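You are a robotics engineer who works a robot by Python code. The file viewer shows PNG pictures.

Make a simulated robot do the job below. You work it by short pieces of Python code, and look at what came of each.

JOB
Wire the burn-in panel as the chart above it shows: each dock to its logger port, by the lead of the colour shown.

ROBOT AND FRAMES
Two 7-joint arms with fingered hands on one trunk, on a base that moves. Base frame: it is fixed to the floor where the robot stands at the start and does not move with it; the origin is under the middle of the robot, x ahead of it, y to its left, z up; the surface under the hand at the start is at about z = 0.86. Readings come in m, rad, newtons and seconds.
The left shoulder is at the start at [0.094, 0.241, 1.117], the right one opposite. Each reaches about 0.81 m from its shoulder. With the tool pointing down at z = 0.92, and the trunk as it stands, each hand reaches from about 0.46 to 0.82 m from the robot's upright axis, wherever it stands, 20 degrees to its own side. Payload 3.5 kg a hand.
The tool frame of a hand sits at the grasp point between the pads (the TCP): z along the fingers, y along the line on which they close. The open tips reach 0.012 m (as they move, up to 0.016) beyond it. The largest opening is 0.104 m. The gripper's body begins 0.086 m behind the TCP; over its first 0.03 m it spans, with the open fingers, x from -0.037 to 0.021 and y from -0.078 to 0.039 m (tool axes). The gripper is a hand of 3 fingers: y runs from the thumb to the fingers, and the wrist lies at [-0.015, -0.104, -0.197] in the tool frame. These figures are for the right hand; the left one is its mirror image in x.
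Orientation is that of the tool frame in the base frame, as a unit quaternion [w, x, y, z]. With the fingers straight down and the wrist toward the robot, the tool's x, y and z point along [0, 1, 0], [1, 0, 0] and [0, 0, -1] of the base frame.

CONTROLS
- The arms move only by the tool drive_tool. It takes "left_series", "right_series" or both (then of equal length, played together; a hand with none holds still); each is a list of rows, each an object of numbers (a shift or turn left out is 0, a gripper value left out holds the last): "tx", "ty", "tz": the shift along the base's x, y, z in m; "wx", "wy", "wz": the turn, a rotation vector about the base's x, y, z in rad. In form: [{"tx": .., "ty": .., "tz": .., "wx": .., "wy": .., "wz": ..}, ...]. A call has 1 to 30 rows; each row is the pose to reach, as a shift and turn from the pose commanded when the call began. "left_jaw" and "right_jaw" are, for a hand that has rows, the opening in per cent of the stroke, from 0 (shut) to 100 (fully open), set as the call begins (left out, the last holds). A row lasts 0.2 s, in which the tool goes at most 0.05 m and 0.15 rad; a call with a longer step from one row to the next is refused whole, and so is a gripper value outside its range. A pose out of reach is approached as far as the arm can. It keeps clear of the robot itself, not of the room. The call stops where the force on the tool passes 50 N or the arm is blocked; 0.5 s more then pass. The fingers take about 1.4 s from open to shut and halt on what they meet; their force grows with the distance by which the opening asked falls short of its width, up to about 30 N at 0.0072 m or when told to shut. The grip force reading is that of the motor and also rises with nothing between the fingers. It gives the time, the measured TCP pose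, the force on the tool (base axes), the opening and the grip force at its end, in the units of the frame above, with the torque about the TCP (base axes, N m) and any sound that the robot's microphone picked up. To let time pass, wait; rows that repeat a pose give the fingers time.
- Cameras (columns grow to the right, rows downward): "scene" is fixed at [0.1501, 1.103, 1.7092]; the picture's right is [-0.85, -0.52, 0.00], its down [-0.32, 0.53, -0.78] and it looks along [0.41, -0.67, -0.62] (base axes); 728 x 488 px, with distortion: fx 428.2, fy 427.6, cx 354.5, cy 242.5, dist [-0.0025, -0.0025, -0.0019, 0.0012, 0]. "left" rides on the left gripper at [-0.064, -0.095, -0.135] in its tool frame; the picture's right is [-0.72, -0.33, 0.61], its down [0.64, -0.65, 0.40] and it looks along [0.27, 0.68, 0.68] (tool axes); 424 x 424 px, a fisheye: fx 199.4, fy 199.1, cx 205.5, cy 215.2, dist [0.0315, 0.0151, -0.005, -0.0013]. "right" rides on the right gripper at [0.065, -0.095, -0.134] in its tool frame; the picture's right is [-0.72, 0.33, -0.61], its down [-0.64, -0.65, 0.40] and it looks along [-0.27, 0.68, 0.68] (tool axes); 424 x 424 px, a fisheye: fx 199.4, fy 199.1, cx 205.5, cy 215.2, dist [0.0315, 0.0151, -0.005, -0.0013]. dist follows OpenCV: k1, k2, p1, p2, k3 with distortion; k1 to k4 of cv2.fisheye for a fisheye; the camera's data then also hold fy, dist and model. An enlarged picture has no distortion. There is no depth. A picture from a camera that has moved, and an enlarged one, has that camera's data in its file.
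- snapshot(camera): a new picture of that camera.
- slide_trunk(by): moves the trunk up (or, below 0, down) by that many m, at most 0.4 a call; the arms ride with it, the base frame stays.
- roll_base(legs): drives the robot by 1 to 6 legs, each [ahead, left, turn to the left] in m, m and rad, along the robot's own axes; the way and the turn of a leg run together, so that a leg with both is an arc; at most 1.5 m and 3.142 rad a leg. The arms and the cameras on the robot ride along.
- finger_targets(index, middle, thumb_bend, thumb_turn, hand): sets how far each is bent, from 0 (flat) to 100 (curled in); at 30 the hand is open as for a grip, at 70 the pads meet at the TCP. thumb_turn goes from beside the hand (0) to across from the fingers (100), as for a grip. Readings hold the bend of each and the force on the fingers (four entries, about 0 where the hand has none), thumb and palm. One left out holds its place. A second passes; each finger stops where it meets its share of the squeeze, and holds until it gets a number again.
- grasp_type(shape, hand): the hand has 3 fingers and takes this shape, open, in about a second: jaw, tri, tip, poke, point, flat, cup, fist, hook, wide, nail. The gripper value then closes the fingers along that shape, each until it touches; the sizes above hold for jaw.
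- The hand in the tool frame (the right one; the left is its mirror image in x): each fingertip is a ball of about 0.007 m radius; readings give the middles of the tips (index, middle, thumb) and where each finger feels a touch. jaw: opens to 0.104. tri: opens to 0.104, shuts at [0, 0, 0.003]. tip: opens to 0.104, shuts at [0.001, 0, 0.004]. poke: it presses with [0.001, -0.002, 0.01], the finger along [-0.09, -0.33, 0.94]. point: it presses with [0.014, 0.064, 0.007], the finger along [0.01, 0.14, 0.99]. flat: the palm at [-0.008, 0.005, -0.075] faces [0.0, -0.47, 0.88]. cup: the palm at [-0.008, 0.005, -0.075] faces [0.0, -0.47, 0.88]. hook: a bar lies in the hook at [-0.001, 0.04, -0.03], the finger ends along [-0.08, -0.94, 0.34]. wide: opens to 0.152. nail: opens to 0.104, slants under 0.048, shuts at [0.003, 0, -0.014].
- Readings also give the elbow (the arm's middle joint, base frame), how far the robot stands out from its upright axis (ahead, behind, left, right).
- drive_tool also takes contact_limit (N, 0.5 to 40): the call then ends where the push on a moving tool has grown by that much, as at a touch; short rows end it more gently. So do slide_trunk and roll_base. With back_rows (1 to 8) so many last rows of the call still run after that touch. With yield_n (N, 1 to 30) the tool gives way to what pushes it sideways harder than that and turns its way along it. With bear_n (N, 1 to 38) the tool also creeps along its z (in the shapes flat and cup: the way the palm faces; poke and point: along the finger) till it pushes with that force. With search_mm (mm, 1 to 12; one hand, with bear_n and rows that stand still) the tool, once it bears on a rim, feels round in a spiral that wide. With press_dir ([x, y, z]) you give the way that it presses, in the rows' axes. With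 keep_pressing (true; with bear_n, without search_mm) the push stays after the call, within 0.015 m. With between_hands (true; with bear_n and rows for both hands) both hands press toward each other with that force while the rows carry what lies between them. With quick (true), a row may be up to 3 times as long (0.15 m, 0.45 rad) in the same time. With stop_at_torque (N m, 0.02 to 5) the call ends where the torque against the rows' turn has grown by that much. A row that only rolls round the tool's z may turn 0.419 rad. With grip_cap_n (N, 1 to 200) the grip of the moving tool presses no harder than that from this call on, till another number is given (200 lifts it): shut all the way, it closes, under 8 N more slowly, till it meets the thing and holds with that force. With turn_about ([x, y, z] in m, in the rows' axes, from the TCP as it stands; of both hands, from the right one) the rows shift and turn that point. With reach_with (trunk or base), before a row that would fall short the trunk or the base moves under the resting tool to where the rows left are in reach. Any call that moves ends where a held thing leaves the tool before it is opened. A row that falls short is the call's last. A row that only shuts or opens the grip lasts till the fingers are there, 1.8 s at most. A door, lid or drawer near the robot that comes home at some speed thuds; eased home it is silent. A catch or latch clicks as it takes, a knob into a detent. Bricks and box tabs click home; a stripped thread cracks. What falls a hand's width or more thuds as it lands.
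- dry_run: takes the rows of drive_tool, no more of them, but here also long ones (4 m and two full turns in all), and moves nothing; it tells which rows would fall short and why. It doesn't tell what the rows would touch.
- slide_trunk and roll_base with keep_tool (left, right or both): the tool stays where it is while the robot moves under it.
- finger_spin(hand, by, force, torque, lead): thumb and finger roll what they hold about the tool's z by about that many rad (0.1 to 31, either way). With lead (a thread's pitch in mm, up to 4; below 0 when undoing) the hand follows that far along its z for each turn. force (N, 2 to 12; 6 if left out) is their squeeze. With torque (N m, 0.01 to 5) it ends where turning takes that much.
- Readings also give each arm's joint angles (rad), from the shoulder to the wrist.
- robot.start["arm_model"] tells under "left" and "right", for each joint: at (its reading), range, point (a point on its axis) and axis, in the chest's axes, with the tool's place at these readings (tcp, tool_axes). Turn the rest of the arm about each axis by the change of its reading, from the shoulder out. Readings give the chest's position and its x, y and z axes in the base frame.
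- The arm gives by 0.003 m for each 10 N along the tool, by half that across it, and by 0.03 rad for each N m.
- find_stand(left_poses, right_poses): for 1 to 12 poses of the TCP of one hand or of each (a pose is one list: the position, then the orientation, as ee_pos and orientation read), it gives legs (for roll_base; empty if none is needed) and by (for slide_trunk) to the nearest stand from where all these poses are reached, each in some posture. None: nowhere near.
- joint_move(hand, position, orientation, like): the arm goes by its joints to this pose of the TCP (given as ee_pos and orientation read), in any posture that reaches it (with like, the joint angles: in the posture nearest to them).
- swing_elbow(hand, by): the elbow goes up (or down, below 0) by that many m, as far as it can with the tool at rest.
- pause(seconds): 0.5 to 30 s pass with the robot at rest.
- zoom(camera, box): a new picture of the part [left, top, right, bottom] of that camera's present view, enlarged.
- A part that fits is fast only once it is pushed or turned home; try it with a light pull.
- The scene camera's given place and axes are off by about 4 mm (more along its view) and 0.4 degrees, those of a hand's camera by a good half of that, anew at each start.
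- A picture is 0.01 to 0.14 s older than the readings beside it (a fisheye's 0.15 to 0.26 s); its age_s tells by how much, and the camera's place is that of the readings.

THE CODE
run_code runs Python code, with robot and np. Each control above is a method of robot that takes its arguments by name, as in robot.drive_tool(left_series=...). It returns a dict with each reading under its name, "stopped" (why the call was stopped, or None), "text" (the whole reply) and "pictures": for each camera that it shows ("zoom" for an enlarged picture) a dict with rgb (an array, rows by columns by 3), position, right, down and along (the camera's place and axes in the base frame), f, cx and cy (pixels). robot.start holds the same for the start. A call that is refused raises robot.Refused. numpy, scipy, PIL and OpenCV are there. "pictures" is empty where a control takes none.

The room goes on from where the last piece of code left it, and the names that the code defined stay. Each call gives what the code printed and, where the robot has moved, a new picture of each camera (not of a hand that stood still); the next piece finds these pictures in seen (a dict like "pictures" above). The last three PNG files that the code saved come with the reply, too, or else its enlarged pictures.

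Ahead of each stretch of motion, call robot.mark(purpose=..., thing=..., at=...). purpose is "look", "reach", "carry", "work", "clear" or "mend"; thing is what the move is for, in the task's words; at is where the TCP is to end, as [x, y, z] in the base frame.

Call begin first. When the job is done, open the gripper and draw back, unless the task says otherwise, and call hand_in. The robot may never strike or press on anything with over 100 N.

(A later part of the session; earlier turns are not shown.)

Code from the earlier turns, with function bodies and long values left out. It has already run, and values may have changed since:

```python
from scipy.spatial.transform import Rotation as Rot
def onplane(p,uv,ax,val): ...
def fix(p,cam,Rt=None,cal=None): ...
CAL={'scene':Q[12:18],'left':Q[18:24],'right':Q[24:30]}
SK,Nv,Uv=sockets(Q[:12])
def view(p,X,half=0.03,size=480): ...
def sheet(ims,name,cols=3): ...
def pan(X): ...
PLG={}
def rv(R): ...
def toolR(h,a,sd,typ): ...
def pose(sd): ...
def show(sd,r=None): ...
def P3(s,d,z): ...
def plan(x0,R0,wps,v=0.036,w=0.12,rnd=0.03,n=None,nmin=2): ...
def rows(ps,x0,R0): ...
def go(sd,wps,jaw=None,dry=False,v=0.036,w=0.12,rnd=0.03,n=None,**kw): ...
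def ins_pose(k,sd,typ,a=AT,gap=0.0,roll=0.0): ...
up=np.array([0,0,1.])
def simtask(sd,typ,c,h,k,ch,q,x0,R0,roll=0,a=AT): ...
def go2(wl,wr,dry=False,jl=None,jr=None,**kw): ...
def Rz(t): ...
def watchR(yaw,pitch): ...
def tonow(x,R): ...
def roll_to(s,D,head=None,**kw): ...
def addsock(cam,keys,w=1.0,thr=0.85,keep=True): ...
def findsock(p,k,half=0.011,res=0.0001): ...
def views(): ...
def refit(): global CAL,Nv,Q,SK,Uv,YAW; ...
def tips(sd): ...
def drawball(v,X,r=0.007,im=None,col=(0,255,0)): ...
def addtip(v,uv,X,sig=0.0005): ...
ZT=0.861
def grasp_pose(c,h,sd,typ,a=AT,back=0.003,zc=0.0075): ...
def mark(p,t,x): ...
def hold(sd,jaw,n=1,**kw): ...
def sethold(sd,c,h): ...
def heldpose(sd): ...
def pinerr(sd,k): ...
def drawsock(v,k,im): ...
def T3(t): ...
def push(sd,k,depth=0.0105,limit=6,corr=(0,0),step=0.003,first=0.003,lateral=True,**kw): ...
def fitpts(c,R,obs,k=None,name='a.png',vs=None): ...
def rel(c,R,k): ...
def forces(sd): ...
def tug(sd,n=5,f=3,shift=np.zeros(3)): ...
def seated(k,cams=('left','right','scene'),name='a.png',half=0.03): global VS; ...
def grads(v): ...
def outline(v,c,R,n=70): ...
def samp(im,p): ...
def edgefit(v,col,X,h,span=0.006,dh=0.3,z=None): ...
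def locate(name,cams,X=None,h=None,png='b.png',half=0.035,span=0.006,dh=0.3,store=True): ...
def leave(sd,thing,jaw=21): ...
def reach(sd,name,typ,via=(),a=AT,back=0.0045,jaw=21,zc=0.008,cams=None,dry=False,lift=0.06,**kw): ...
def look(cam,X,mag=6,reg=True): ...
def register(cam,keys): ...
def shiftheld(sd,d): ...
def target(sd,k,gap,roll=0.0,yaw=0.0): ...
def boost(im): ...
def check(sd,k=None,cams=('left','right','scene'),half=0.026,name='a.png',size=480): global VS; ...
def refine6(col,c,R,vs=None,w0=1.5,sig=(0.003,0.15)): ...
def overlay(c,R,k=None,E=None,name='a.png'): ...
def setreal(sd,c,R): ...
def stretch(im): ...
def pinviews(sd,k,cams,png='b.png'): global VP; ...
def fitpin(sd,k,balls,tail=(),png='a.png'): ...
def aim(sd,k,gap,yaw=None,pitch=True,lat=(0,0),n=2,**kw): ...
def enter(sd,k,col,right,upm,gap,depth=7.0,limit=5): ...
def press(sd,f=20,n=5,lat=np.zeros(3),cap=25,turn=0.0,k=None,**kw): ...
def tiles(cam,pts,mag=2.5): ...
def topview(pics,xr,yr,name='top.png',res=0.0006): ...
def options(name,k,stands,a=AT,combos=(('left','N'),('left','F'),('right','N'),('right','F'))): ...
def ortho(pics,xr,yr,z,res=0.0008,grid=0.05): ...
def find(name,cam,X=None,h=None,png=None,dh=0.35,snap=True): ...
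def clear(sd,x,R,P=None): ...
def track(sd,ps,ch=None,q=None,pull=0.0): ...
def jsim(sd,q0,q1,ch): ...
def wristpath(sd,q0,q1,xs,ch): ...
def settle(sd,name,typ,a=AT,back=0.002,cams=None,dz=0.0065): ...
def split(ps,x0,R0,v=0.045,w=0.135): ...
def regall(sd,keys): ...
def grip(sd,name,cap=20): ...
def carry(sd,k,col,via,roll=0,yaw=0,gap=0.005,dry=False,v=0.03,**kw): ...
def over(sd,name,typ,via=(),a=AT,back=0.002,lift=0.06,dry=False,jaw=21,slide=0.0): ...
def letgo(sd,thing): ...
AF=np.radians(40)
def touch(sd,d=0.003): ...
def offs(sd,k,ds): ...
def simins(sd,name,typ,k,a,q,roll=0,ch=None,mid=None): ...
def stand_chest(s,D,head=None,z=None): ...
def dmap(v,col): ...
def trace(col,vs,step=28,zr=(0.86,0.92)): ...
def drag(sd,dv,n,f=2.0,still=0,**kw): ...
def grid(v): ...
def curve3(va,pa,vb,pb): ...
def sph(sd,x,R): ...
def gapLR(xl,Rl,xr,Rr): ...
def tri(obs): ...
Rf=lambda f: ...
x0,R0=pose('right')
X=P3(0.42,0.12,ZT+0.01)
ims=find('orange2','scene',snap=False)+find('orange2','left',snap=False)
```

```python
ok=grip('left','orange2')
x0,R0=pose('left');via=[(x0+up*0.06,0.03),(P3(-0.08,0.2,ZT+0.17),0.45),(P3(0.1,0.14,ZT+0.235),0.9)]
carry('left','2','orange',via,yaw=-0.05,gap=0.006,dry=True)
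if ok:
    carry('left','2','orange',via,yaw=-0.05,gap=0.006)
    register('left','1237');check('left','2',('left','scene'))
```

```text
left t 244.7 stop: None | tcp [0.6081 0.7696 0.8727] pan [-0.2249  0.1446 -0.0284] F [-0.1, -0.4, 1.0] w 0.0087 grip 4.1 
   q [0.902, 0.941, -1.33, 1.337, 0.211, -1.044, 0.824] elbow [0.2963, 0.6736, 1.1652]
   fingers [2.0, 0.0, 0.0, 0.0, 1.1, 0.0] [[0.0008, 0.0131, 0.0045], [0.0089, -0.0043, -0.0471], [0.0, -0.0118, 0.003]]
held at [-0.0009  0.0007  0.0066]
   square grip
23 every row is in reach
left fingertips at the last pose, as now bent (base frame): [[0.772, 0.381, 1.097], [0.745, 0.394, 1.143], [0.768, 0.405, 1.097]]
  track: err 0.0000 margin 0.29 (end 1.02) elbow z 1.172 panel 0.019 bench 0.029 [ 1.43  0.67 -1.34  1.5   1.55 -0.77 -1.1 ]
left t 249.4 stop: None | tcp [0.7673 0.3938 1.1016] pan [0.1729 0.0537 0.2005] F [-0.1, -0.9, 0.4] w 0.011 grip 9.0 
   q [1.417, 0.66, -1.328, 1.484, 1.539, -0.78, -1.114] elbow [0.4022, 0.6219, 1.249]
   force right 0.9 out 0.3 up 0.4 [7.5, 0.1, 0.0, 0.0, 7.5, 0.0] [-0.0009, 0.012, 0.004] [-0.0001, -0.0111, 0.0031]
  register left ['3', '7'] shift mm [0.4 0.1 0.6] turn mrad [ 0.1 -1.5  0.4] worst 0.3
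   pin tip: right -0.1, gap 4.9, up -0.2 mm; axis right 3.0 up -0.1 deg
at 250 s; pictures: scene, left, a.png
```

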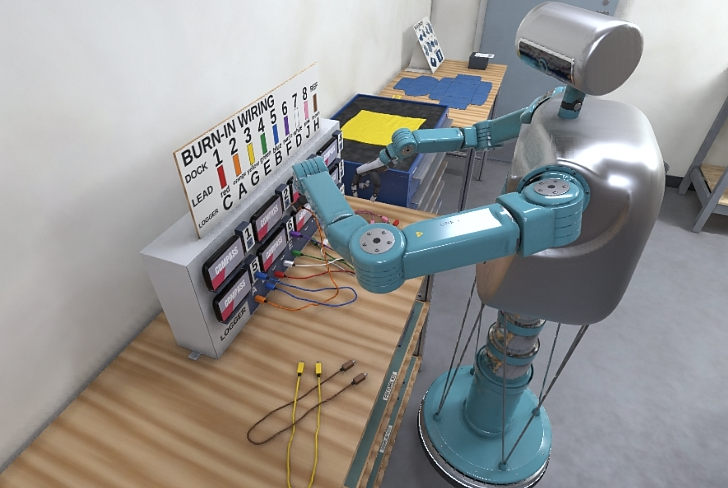

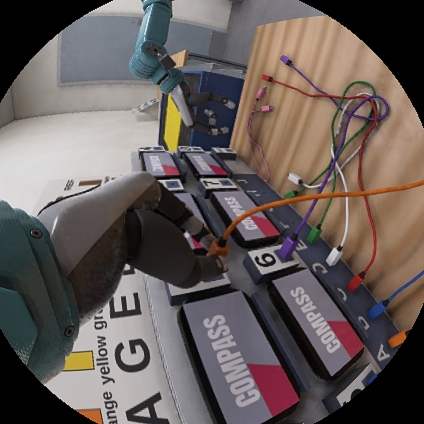

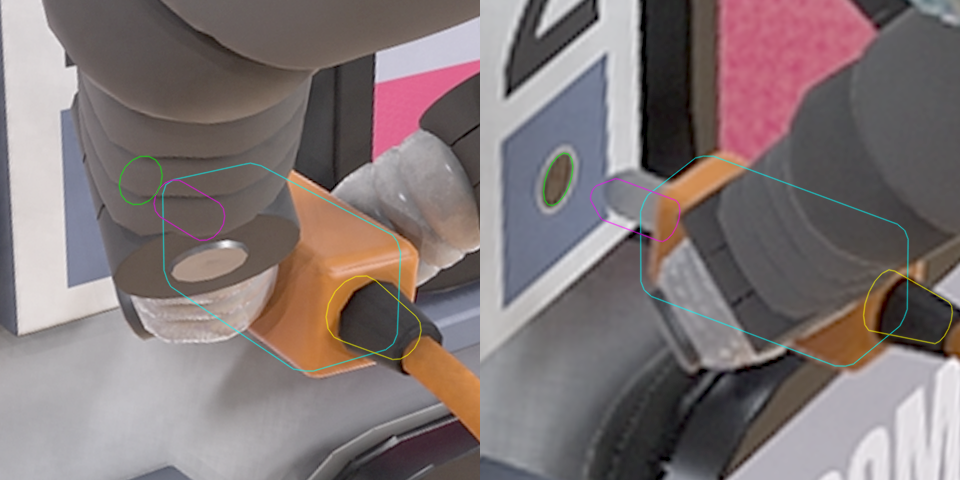

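```python
register('right','FGHJ7');check('left','2',('left','right','scene'),size=520)
```

```text
register right ['F', 'G', 'H', 'J', '7'] shift mm [ 1.3 -0.6 -0.2] turn mrad [-0.2 -0.1 -1.5] worst 0.5
   pin tip: right -0.1, gap 4.9, up -0.2 mm; axis right 3.0 up -0.1 deg
at 250 s; pictures: a.png
```

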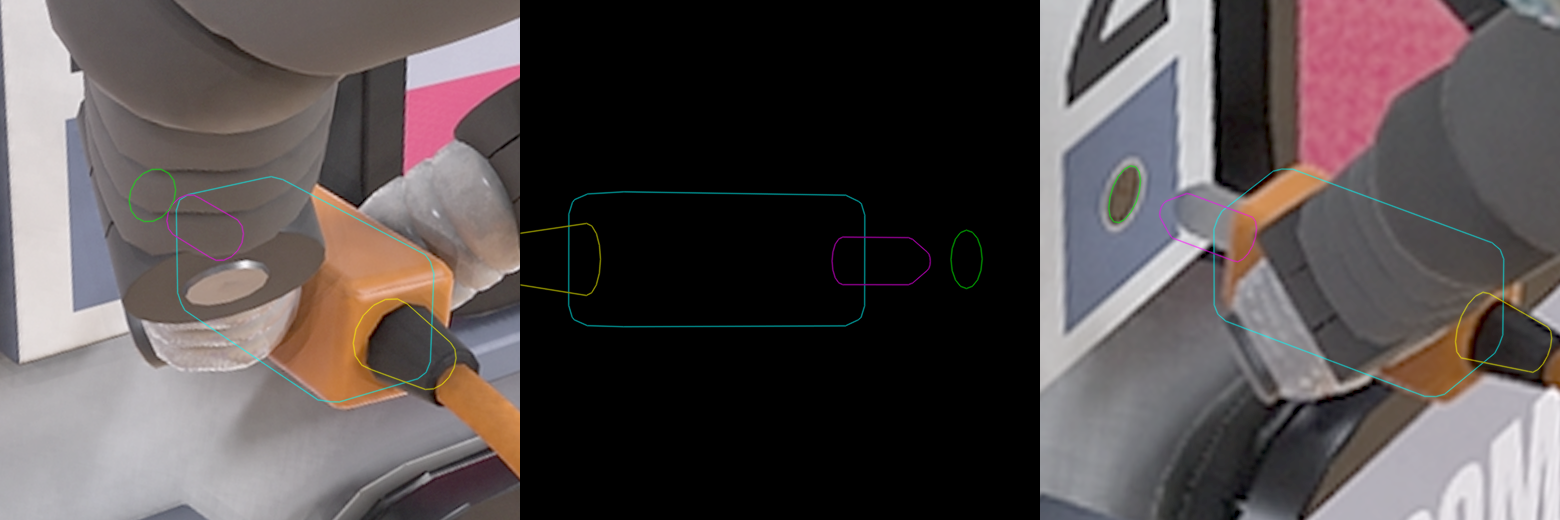

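```python
o=offs('left','2',[(16,6),None,(15,-7)]);print(o)
d=enter('left','2','orange',*o)
check('left','2',('left','scene'))
```

```text
res [ 0.4 -1.  -0.3  1. ]
   pin tip: right 1.9, gap 5.3, up -0.8 mm; axis right 3.0 up -0.1 deg
(np.float64(1.8539455353509147), np.float64(-0.7681649569806215), np.float64(5.3259783736548165))
left t 251.7 stop: None | tcp [0.7769 0.3974 1.1019] pan [0.1711 0.0436 0.2008] F [-3.7, -2.1, -0.7] w 0.0103 grip 19.7 
   q [1.417, 0.63, -1.314, 1.415, 1.573, -0.794, -1.171] elbow [0.4061, 0.6153, 1.2458]
   force right 1.4 out 4.0 up -0.7 [13.8, 0.1, 0.0, 0.0, 12.4, 0.1] [-0.0009, 0.012, 0.004] [-0.0001, -0.0111, 0.0031]
   depth by the arm 4.8 mm
   pin tip: right -0.0, gap -4.7, up -0.6 mm; axis right 3.0 up -0.3 deg
at 252 s; pictures: scene, left, a.png
```

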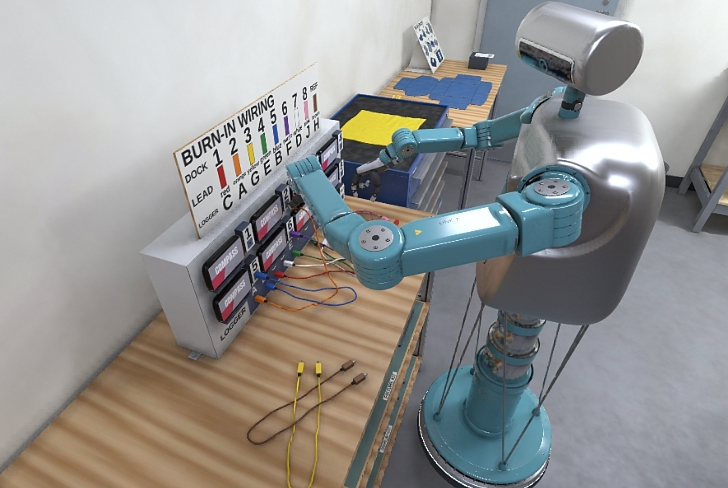

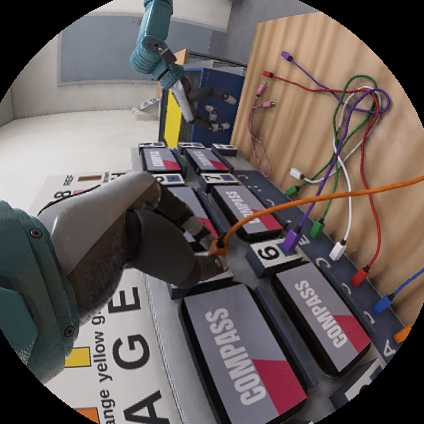

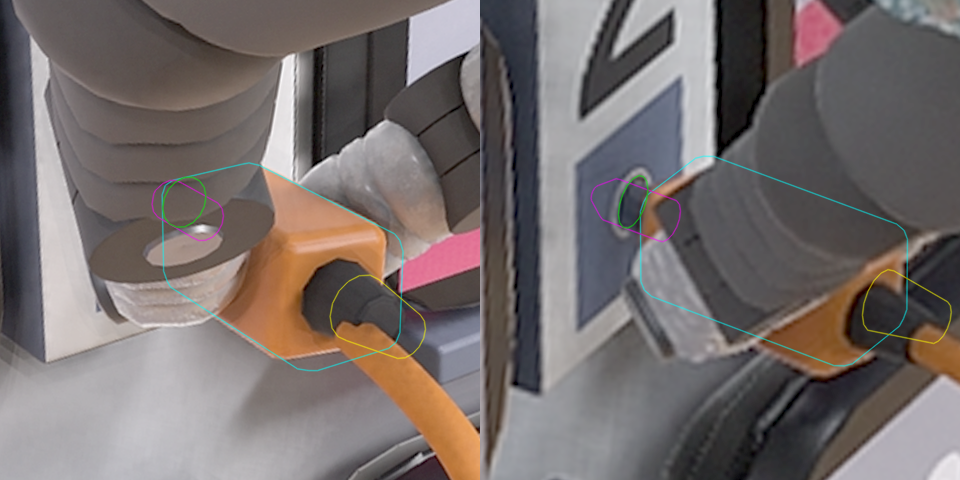

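```python
ok=press('left',19,n=6);print(ok)
if ok: tug('left',n=4,f=2.5)
seated('2',('left','scene'))
```

```text
left t 253.8 stop: None | tcp [0.7866 0.3955 1.1027] pan [0.1746 0.0344 0.2016] F [-9.7, -5.8, -1.1] w 0.01 grip 24.7 
   q [1.417, 0.597, -1.302, 1.353, 1.6, -0.808, -1.218] elbow [0.4119, 0.6071, 1.2468]
   ! heard: snap
   force right 4.0 out 10.6 up -1.1 [26.1, 0.0, 0.1, 0.1, 22.9, 0.1] [0.0001, 0.0109, 0.003] [-0.0034, -0.0099, 0.0021]
   went 9.2 mm
True
left t 254.9 stop: None | tcp [0.7835 0.3965 1.099 ] pan [0.1731 0.0373 0.1979] F [3.2, -2.4, -2.8] w 0.0091 grip 25.4 
   q [1.412, 0.618, -1.306, 1.395, 1.573, -0.794, -1.185] elbow [0.4103, 0.6106, 1.2421]
   force right 2.9 out -2.7 up -2.8 [24.2, 0.0, 0.0, 0.0, 21.2, 0.0] [0.0001, 0.0109, 0.003] [-0.0001, -0.0096, 0.0017]
   mean [-0.35, -3.79, -1.99]
at 255 s; pictures: scene, left, a.png
```

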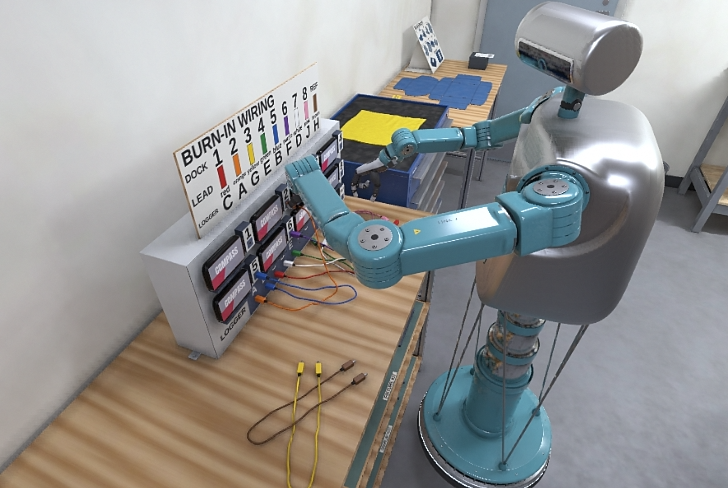

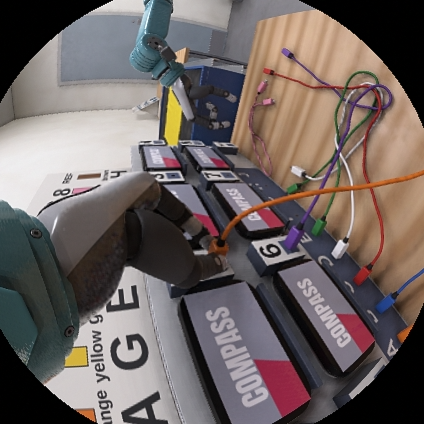

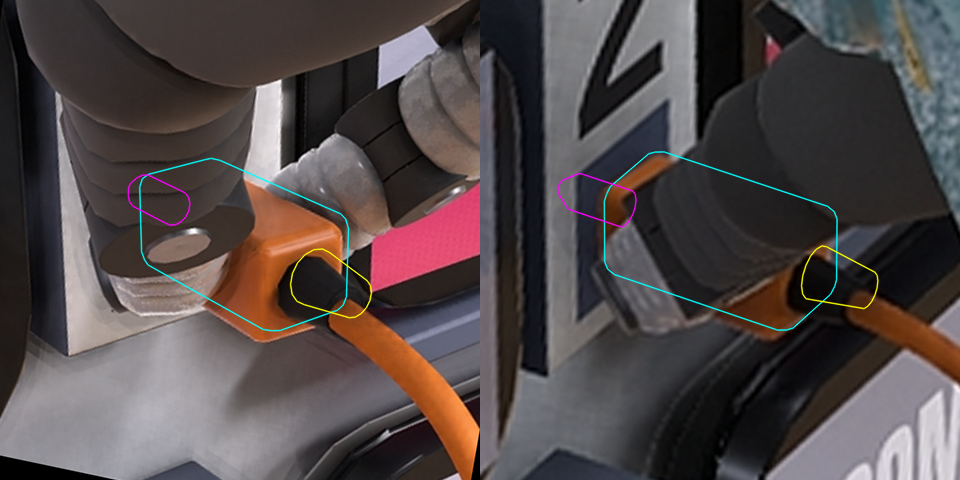

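```python
register('right','FGHJ7');register('left','37')
PLG['pink1']=(P3(0.45,0.16,ZT+0.006),np.radians(125));PLG['pink2']=(P3(0.49,0.195,ZT+0.006),np.radians(175))
ims=[]
ims+=find('red2','right',(0.645,0.056),-89)
pr=robot.snapshot(camera='right')['pictures']['right'];pr=fix(pr,'right',pose('right')[1],CAL)
for n,uv,h in(('pink1',(131,300),125),('pink2',(153,341),175),('white1',(73,179),-85),('green2',(85,164),-30)):
    X=onplane(pr,uv,2,ZT+0.0065);ims+=find(n,'right',X[:2],h,dh=0.6,snap=False);print('    pan',pan(PLG[n][0]))
ims+=find('purple1','scene',(0.585,0.068),-105)
sheet(ims,'a.png')
options('red2','1',[(0.287,0.666),(0.2,0.666)],a=AF,combos=(('left','F'),('right','N')))
```

```text
register right ['F', 'G', 'H', 'J', '7'] shift mm [ 2.1 -0.4 -1.1] turn mrad [ 0.   0.1 -0.2] worst 0.5
  register left ['3', '7'] shift mm [ 0.8 -0.2  0.2] turn mrad [-0.  -1.3  0.6] worst 0.2
   red2 right [0.6477 0.0444 0.867 ] -87.9 deg, err 0.00, edges 1.00
   pink1 right [0.7144 0.0865 0.867 ] 118.3 deg, err 0.04, edges 1.00
    pan [ 0.4662  0.1596 -0.0341]
   pink2 right [0.6897 0.0425 0.867 ] 161.6 deg, err 0.01, edges 1.00
    pan [ 0.5052  0.1916 -0.0341]
   white1 right [0.7915 0.2562 0.867 ] -74.9 deg, err 0.05, edges 1.00
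    pan [ 0.3126  0.054  -0.0341]
   green2 right [0.8255 0.2672 0.867 ] -25.4 deg, err 0.11, edges 1.00
    pan [ 0.3077  0.0186 -0.0341]
   purple1 scene [0.5834 0.0666 0.867 ] -131.8 deg, err 0.27, edges 0.10
red2 -> 1 [(0.287, 0.666), (0.2, 0.666)]
   left  F  0.27/ 0.45 |    --/ 0.41   wrist s,d [0.32 0.35]
   right N  0.38/   -- |  0.40/   --   wrist s,d [0.32 0.35]
at 255 s; pictures: a.png
```

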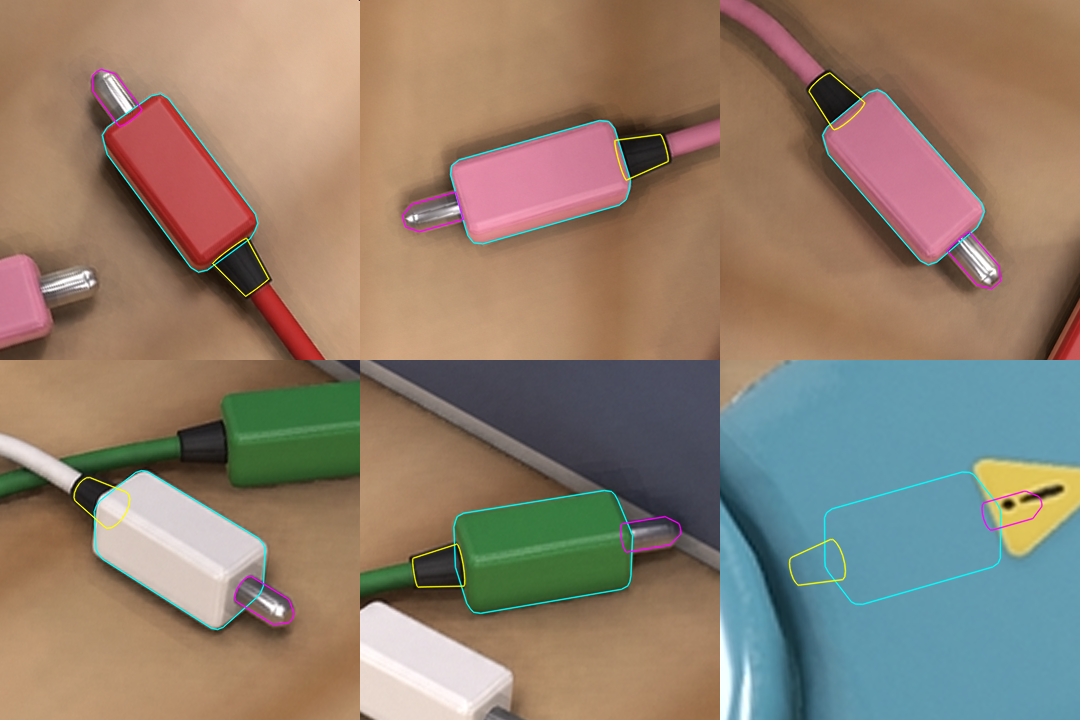

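```python
PLG['purple1']=(np.array([0.585,0.068,0.867]),np.radians(-105));ims=find('purple1','right');print(pan(PLG['purple1'][0]))
options('pink1','J',[(0.287,0.666),(0.35,0.666)],a=AF,combos=(('right','F'),('left','N')))
options('pink2','8',[(0.287,0.666),(0.35,0.666)],a=AF,combos=(('right','F'),('left','N')))
q=over('right','pink1','F',a=AF,dry=True)
for roll in(0,0.2,0.35):simins('right','pink1','F','J',AF,q,roll=roll)
sheet(ims,'a.png')
```

```text
purple1 right [0.5925 0.0868 0.867 ] -106.8 deg, err 0.05, edges 1.00
[ 0.4446  0.2795 -0.0341]
pink1 -> J [(0.287, 0.666), (0.35, 0.666)]
   right F  0.80/-0.01 |  0.87/   --   wrist s,d [0.66 0.24]
   left  N    --/   -- |    --/ 0.14   wrist s,d [0.66 0.24]
pink2 -> 8 [(0.287, 0.666), (0.35, 0.666)]
   right F    --/ 0.46 |    --/ 0.49   wrist s,d [0.7  0.12]
   left  N    --/   -- |    --/   --   wrist s,d [0.7  0.12]
9 every row is in reach
right fingertips at the last pose, as now bent (base frame): [[0.742, 0.1, 0.878], [0.731, 0.049, 0.911], [0.688, 0.07, 0.878]]
  track: err 0.0000 margin 0.84 (end 1.08) elbow z 1.095 panel 0.043 bench 0.018 [ 0.64  0.68 -0.79  1.26  1.69 -0.76 -0.16]
  track: err 0.0000 margin 0.06 (end 0.06) elbow z 1.013 panel 0.005 bench 0.023 [ 0.98 -0.34 -0.46  0.37 -0.78 -1.25  2.6 ]
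  track: err 0.0000 margin 0.17 (end 0.17) elbow z 1.018 panel 0.005 bench 0.023 [ 0.84 -0.23 -0.46  0.74 -0.58 -1.3   2.48]
  track: err 0.0000 margin 0.24 (end 0.24) elbow z 1.022 panel 0.005 bench 0.024 [ 0.8  -0.16 -0.46  0.88 -0.41 -1.29  2.45]
at 255 s; pictures: scene, a.png
```

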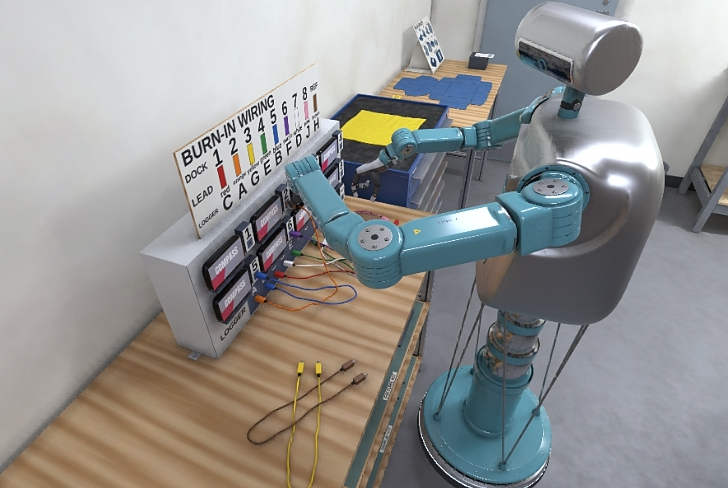

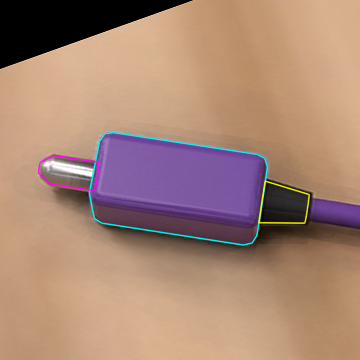

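```python
v=letgo('left','orange lead');xl,Rl=pose('left')
xg,Rg=grasp_pose(*PLG['pink1'],'right','F',AF,0.002,0.009)
mark('reach','plug of the pink lead',xg)
go2([(v[0],Rl),(v[0]-Nv*0.05+up*0.01,Rl)],[(xg+up*0.05,Rg),(xg+up*0.008,Rg)],jr=21)
ims=find('pink1','right',snap=False)+find('pink1','left',snap=False);sheet(ims,'b.png')
seated('2',('scene','left'))
```

```text
left t 257.3 stop: None | tcp [0.7837 0.3965 1.0987] pan [0.1731 0.0371 0.1976] F [0.1, 1.1, -0.6] w 0.0236 grip 0.0 
   q [1.412, 0.614, -1.306, 1.388, 1.573, -0.796, -1.187] elbow [0.4113, 0.6116, 1.2437]
   fingers [0.1, 0.0, 0.0, 0.0, 0.1, 0.1] [[-0.0002, 0.0182, 0.0037], [0.0083, -0.0031, -0.0504], [0.0, -0.0185, 0.0037]]
left t 259.6 stop: None | tcp [0.7045 0.3854 1.1459] pan [0.1702 0.117  0.2448] F [0.0, 0.1, 0.1] w 0.0236 grip 0.1 
   q [1.464, 0.81, -1.286, 1.815, 1.438, -0.862, -0.853] elbow [0.3705, 0.6548, 1.2625]
right t 259.6 stop: None | tcp [0.7178 0.0818 0.8803] pan [ 0.4714  0.1571 -0.0208] F [0.3, 1.1, 0.0] w 0.0198 grip 0.0 
   q [0.623, 0.661, -0.752, 1.239, 1.672, -0.778, -0.176] elbow [0.4448, -0.2013, 1.0966]
   pink1 right [0.7111 0.0855 0.867 ] 118.0 deg, err 0.05, edges 0.64
   pink1 left [0.7143 0.0847 0.867 ] 118.1 deg, err 0.06, edges 0.97
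at 260 s; pictures: scene, right, left, b.png, a.png
```

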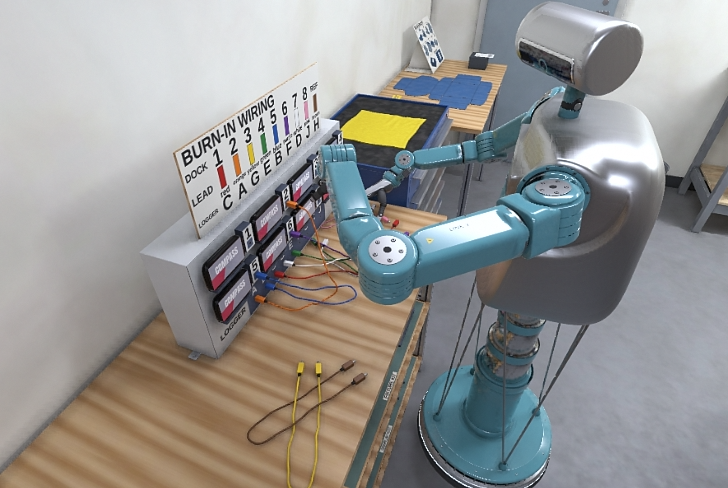

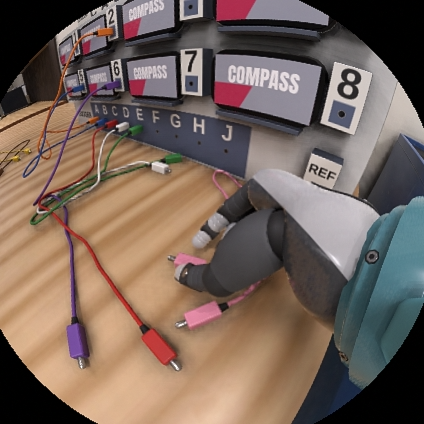

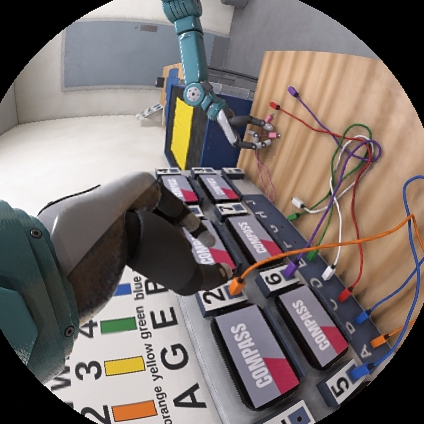

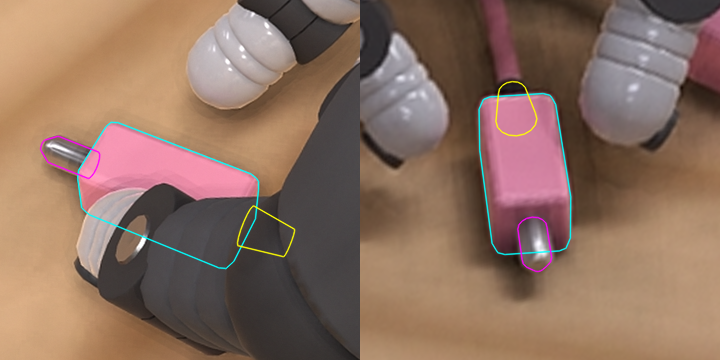

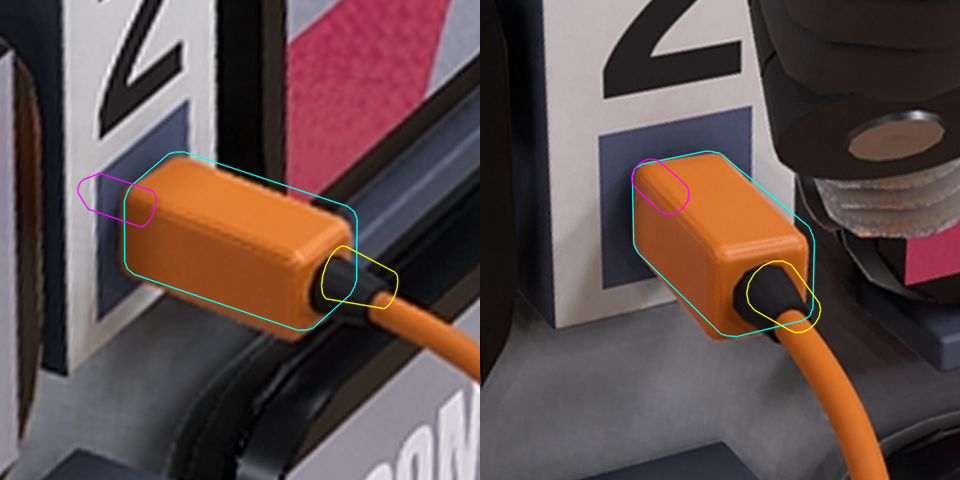

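```python
PLG['pink1']=(np.array([0.7122,0.0853,0.867]),np.radians(118))
settle('right','pink1','F',a=AF,dz=0.0055,cams=('right','left'))
```

```text
right t 261.0 stop: stopped in row 3 (right hand): the force on the tool changed by as much as was asked; the commanded pose now lies on the row's line, as far along as the tool got | tcp [0.7165 0.0829 0.872 ] pan [ 0.4701  0.1582 -0.0291] F [-0.8, -0.6, 0.2] w 0.0208 grip 0.0 
   q [0.614, 0.653, -0.754, 1.223, 1.667, -0.775, -0.185] elbow [0.4426, -0.1938, 1.092]
   tips z [0.869  0.8697]
at 261 s; pictures: scene, right, a.png
```

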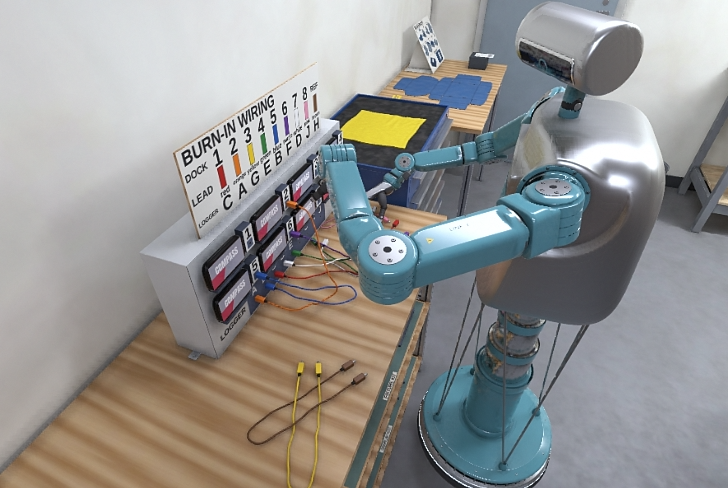

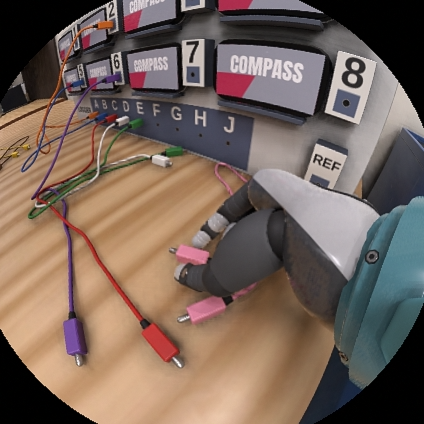

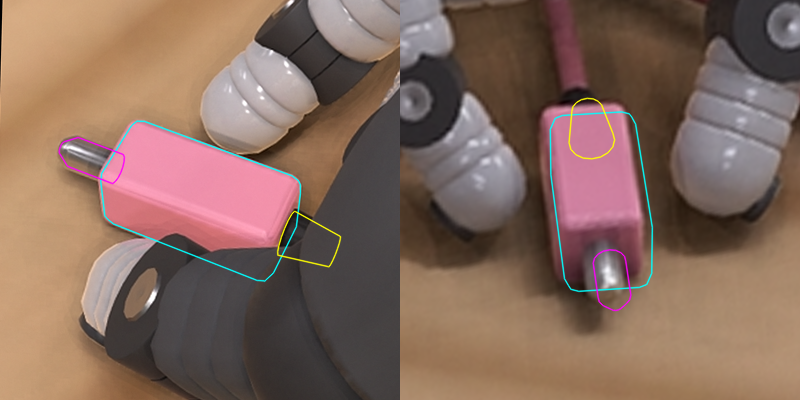

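```python
ok=grip('right','pink1')
x0,R0=pose('right');via=[(x0+up*0.045,0.05),(P3(0.43,0.14,ZT+0.075),0.55),(P3(0.405,0.09,ZT+0.06),0.95)]
for roll in(0.25,0.35):carry('right','J','pink',via,roll=roll,yaw=-0.03,gap=0.006,dry=True)
```

```text
right t 261.7 stop: None | tcp [0.7166 0.0824 0.8724] pan [ 0.4706  0.1582 -0.0287] F [-0.8, -0.7, 2.0] w 0.0036 grip 10.9 
   q [0.614, 0.653, -0.754, 1.225, 1.667, -0.777, -0.183] elbow [0.4426, -0.1938, 1.092]
   fingers [2.0, 0.1, 0.0, 0.1, 3.4, 0.0] [[0.0014, 0.0108, 0.0056], [-0.0094, -0.004, -0.0471], [0.001, -0.0142, 0.0036]]
held at [ 0.0001 -0.0017  0.0071]
   square grip
22 every row is in reach
right fingertips at the last pose, as now bent (base frame): [[0.831, 0.163, 0.9], [0.789, 0.163, 0.936], [0.827, 0.186, 0.907]]
  track: err 0.0000 margin 0.22 (end 0.22) elbow z 1.018 panel 0.023 bench 0.023 [ 0.75 -0.19 -0.48  0.94 -0.53 -1.38  2.46]
22 every row is in reach
right fingertips at the last pose, as now bent (base frame): [[0.831, 0.163, 0.899], [0.79, 0.159, 0.935], [0.827, 0.186, 0.908]]
  track: err 0.0000 margin 0.26 (end 0.26) elbow z 1.020 panel 0.023 bench 0.023 [ 0.73 -0.14 -0.47  1.01 -0.42 -1.37  2.46]
at 262 s; pictures: scene, right
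```

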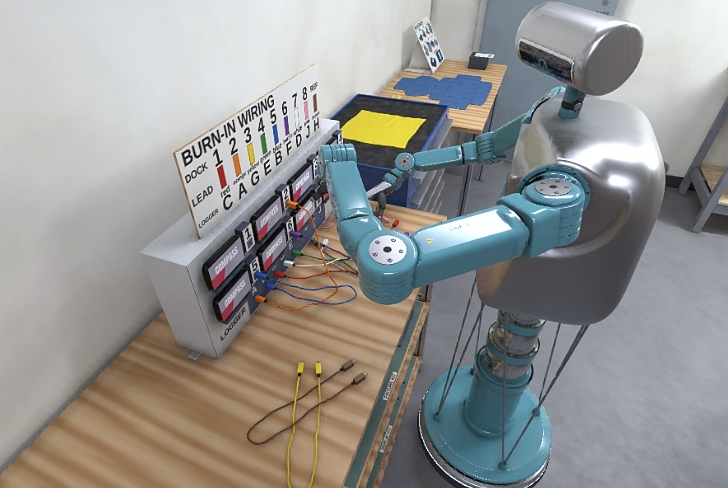

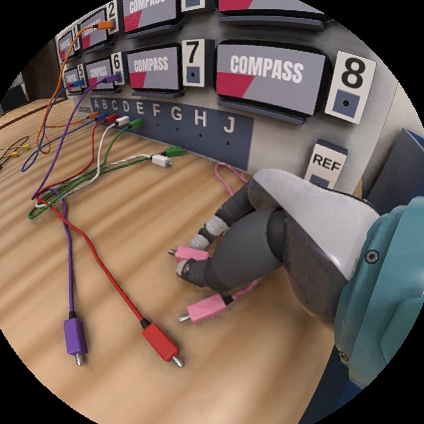

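```python
carry('right','J','pink',via,roll=0.3,yaw=-0.03,gap=0.006)
register('right','FGHJ78');register('left','FGH7');check('right','J',('right','left','scene'),size=520)
```

```text
right t 266.4 stop: None | tcp [0.8254 0.1702 0.9042] pan [0.4033 0.0357 0.0031] F [-0.2, -0.7, 0.2] w 0.008 grip 8.6 
   q [0.824, -0.037, -0.773, 0.983, -0.206, -1.424, 2.618] elbow [0.4814, 0.0143, 1.0921]
   force right 0.7 out 0.3 up 0.2 [8.5, 0.0, 0.0, 0.1, 8.4, 0.1] [0.0005, 0.0103, 0.0035] [0.0011, -0.0132, 0.0038]
  register right ['F', 'G', 'H', 'J', '8'] shift mm [-1.  -2.2 -1.7] turn mrad [ 0.9 -0.1 -0.3] worst 0.6
  register left ['F', 'G', 'H', '7'] shift mm [ 0.6  0.6 -0.3] turn mrad [ 0.9 -0.8  0.3] worst 0.4
   pin tip: right 0.7, gap 7.5, up -1.5 mm; axis right 1.7 up 0.1 deg
at 266 s; pictures: scene, right, a.png
```

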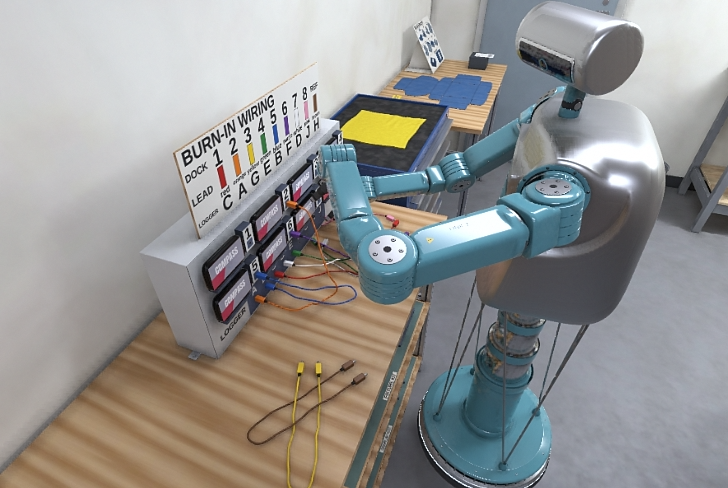

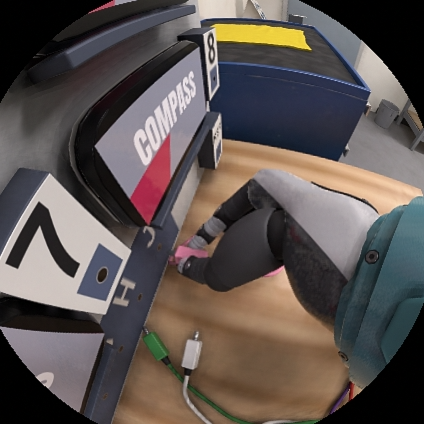

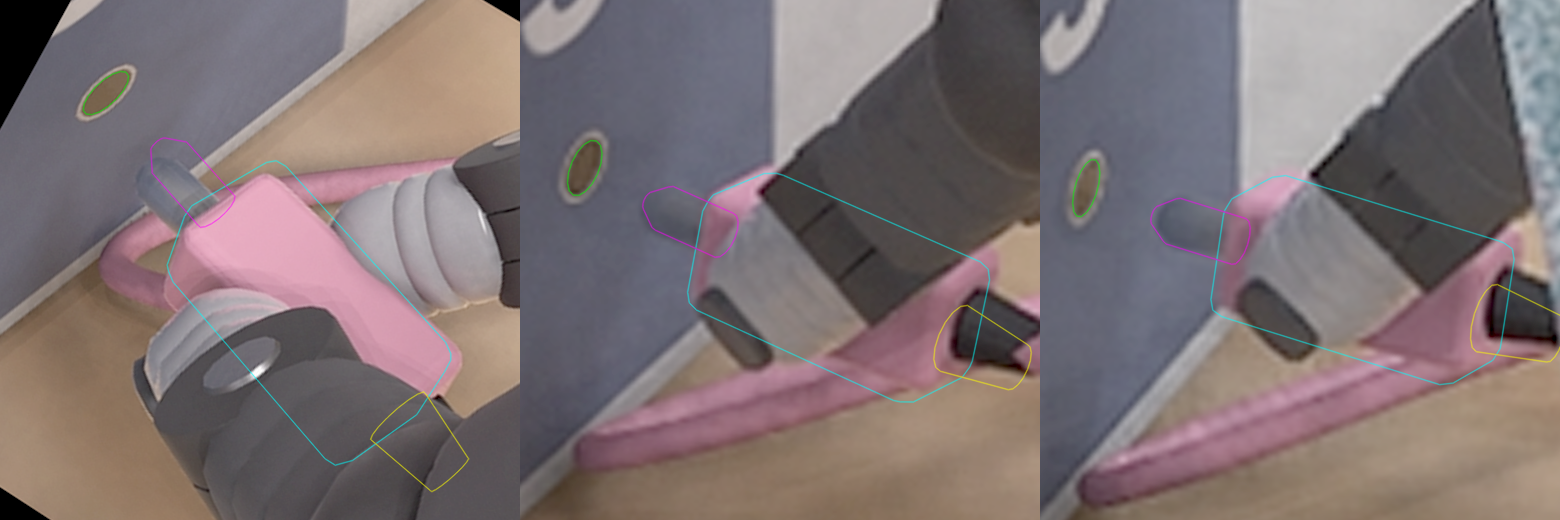

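```python
o=offs('right','J',[(-14,17),(0,2),(1,0)])
d=enter('right','J','pink',*o)
check('right','J',('right','left','scene'),size=520)
```

```text
res [ 0.8  0.  -0.8 -0.   0.   0.1]
   pin tip: right -1.9, gap 8.9, up 0.5 mm; axis right 1.7 up 0.1 deg
right t 268.3 stop: stopped in row 5 (right hand): the force on the tool changed by as much as was asked; the commanded pose now lies on the row's line, as far along as the tool got | tcp [0.8397 0.1725 0.9045] pan [0.4035 0.0212 0.0034] F [-2.1, -1.3, 0.4] w 0.0079 grip 17.0 
   q [0.918, -0.024, -0.902, 0.867, -0.073, -1.375, 2.684] elbow [0.497, 0.0139, 1.1097]
   force right 0.9 out 2.3 up 0.4 [16.6, 0.0, 0.0, 0.1, 16.1, 0.0] [0.0005, 0.0103, 0.0035] [0.0, -0.0106, 0.0034]
   depth by the arm 5.6 mm
   pin tip: right -1.7, gap -5.6, up 0.8 mm; axis right 1.6 up 0.1 deg
at 268 s; pictures: scene, right, a.png
```

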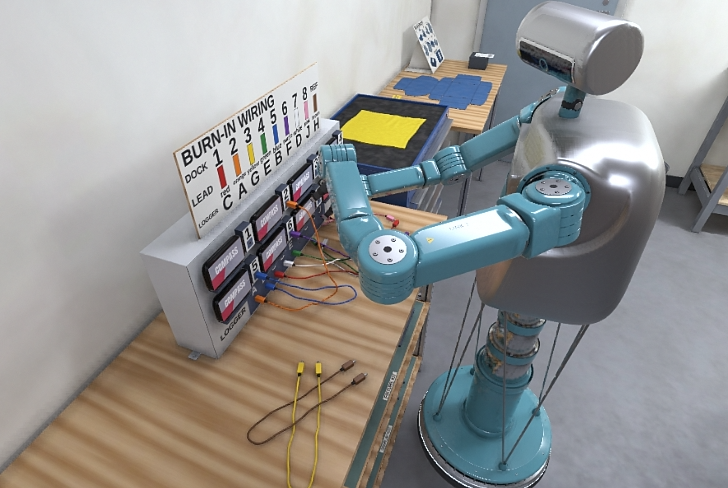

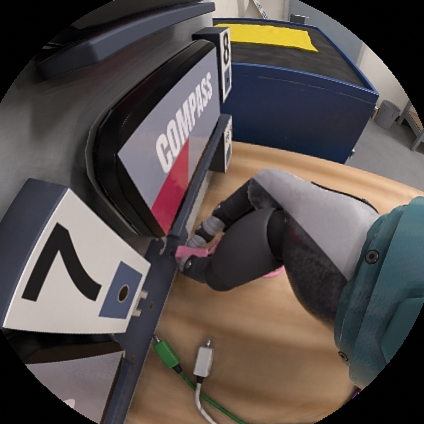

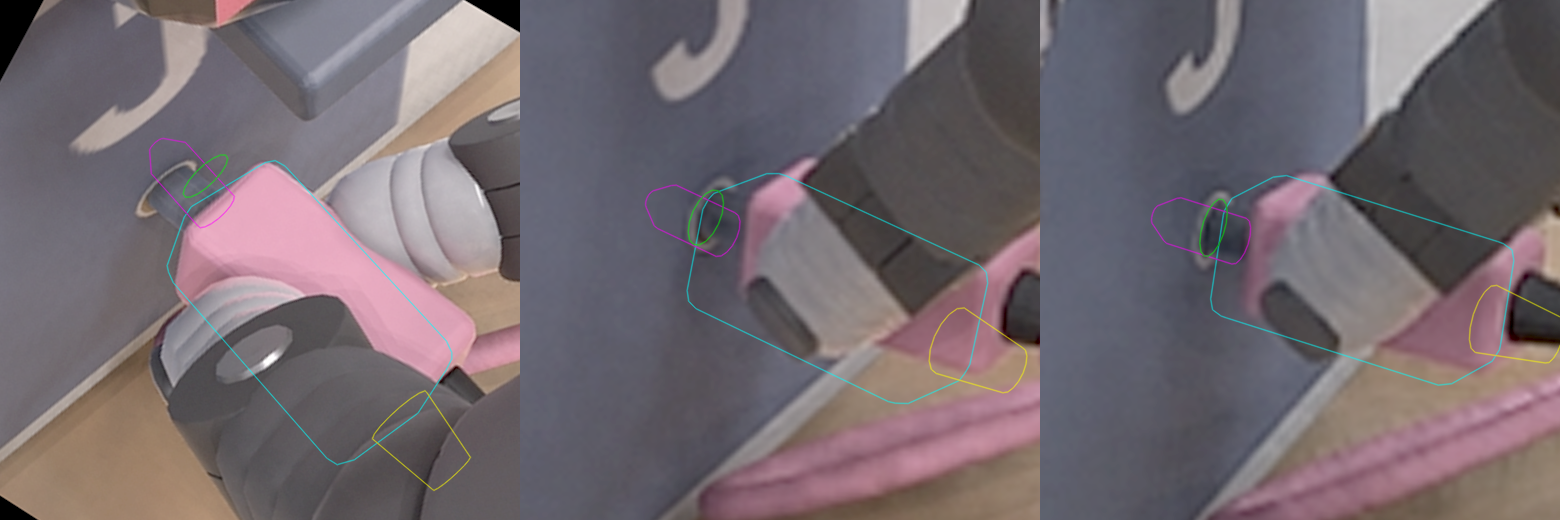

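```python
ok=press('right',19,n=6,turn=-0.07,k='J');print(ok)
if ok: tug('right',n=4,f=2.5)
seated('J',('right','left','scene'))
```

```text
right t 269.9 stop: None | tcp [0.8471 0.1748 0.905 ] pan [0.4025 0.0135 0.0039] F [-14.4, -3.0, 3.0] w 0.0081 grip 25.0 
   q [0.99, -0.115, -0.881, 0.66, -0.084, -1.335, 2.737] elbow [0.5019, 0.0414, 1.1329]
   ! heard: snap
   force right 0.4 out 14.7 up 3.0 [25.0, 0.1, 0.1, 0.0, 25.6, 0.0] [0.0005, 0.0103, 0.0035] [-0.001, -0.0098, 0.0023]
   went 7.7 mm
True
right t 271.0 stop: None | tcp [0.8433 0.1749 0.9038] pan [0.4018 0.0172 0.0027] F [4.5, 1.3, -2.0] w 0.0071 grip 24.9 
   q [0.955, -0.086, -0.885, 0.75, -0.098, -1.37, 2.74] elbow [0.4983, 0.0322, 1.1217]
   force right -0.5 out -4.7 up -2.0 [21.2, 0.0, 0.0, 0.0, 21.6, 0.0] [0.0005, 0.0103, 0.0035] [0.0015, -0.0117, 0.003]
   mean [0.08, 0.1, -0.89]
at 271 s; pictures: scene, right, a.png
```

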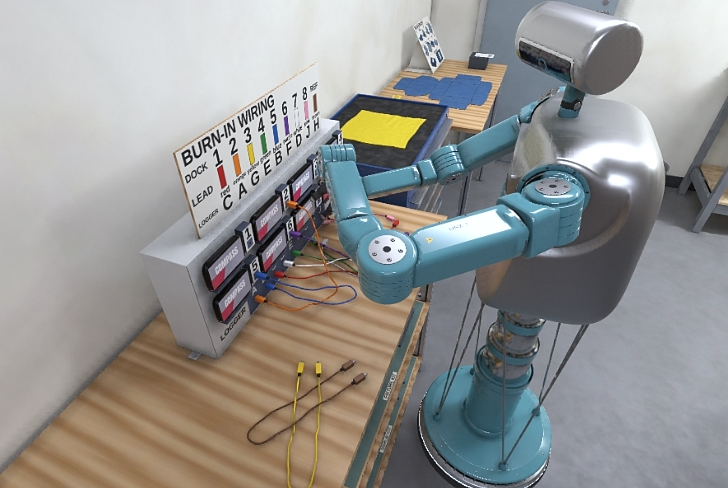

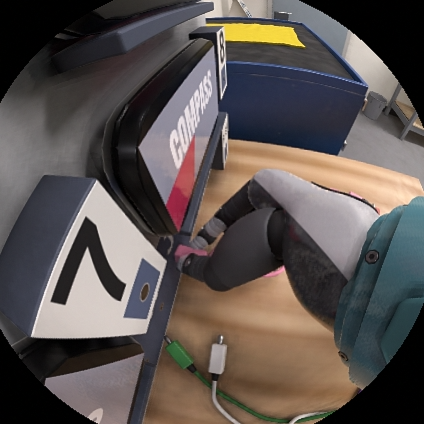

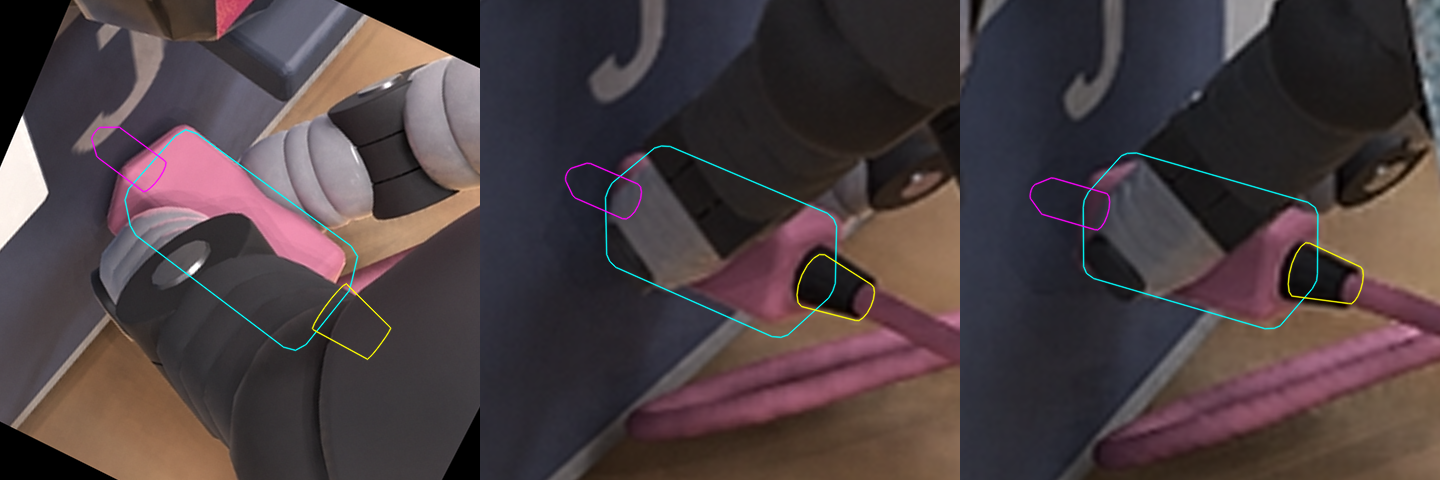

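```python
v=letgo('right','pink lead');x0,R0=pose('right');Rw=toolR(np.radians(115),AF,'right','F');w=rv(Rw@R0.T);Rf=lambda f:Rot.from_rotvec(w*f).as_matrix()@R0
W=[(v[0],R0),(P3(0.45,0.13,ZT+0.12),Rf(0.35)),(P3(0.60,0.16,ZT+0.13),Rw)]
ps=go('right',W,dry=True);track('right',ps)
go('right',W)
seated('J',('left','scene','right'))
topview(tiles('right',[P3(s,d,ZT) for s,d in((0.5,0.12),(0.5,0.22),(0.35,0.1),(0.3,0.24),(0.42,0.25))],2),(0.52,0.9),(-0.08,0.42),'b.png',0.0004)
```

```text
right t 272.9 stop: None | tcp [0.8431 0.1748 0.9038] pan [0.4018 0.0174 0.0027] F [0.2, 0.6, 0.2] w 0.0218 grip 0.0 
   q [0.956, -0.087, -0.883, 0.744, -0.096, -1.367, 2.74] elbow [0.4991, 0.0322, 1.1207]
   fingers [0.0, 0.1, 0.0, 0.0, 0.0, 0.1] [[0.0, 0.0177, 0.0038], [-0.0079, -0.0034, -0.0502], [0.0003, -0.0195, 0.0029]]
20 rows: every row is in reach
right fingertips at the last pose, as now bent (base frame): [[0.751, -0.036, 0.99], [0.748, -0.083, 1.026], [0.718, -0.052, 0.99]]
  track: err 0.0000 margin 0.28 (end 0.71) elbow z 1.077 panel 0.008 bench 0.043 [ 0.91  1.09 -1.05  1.34  2.15 -0.82 -0.26]
right t 277.4 stop: None | tcp [ 0.7352 -0.0465  0.9931] pan [0.6008 0.1624 0.092 ] F [-0.1, 0.1, -0.6] w 0.0213 grip 0.1 
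   q [0.881, 1.1, -1.021, 1.358, 2.14, -0.82, -0.251] elbow [0.4346, -0.289, 1.1992]
at 277 s; pictures: scene, right, a.png, b.png
```

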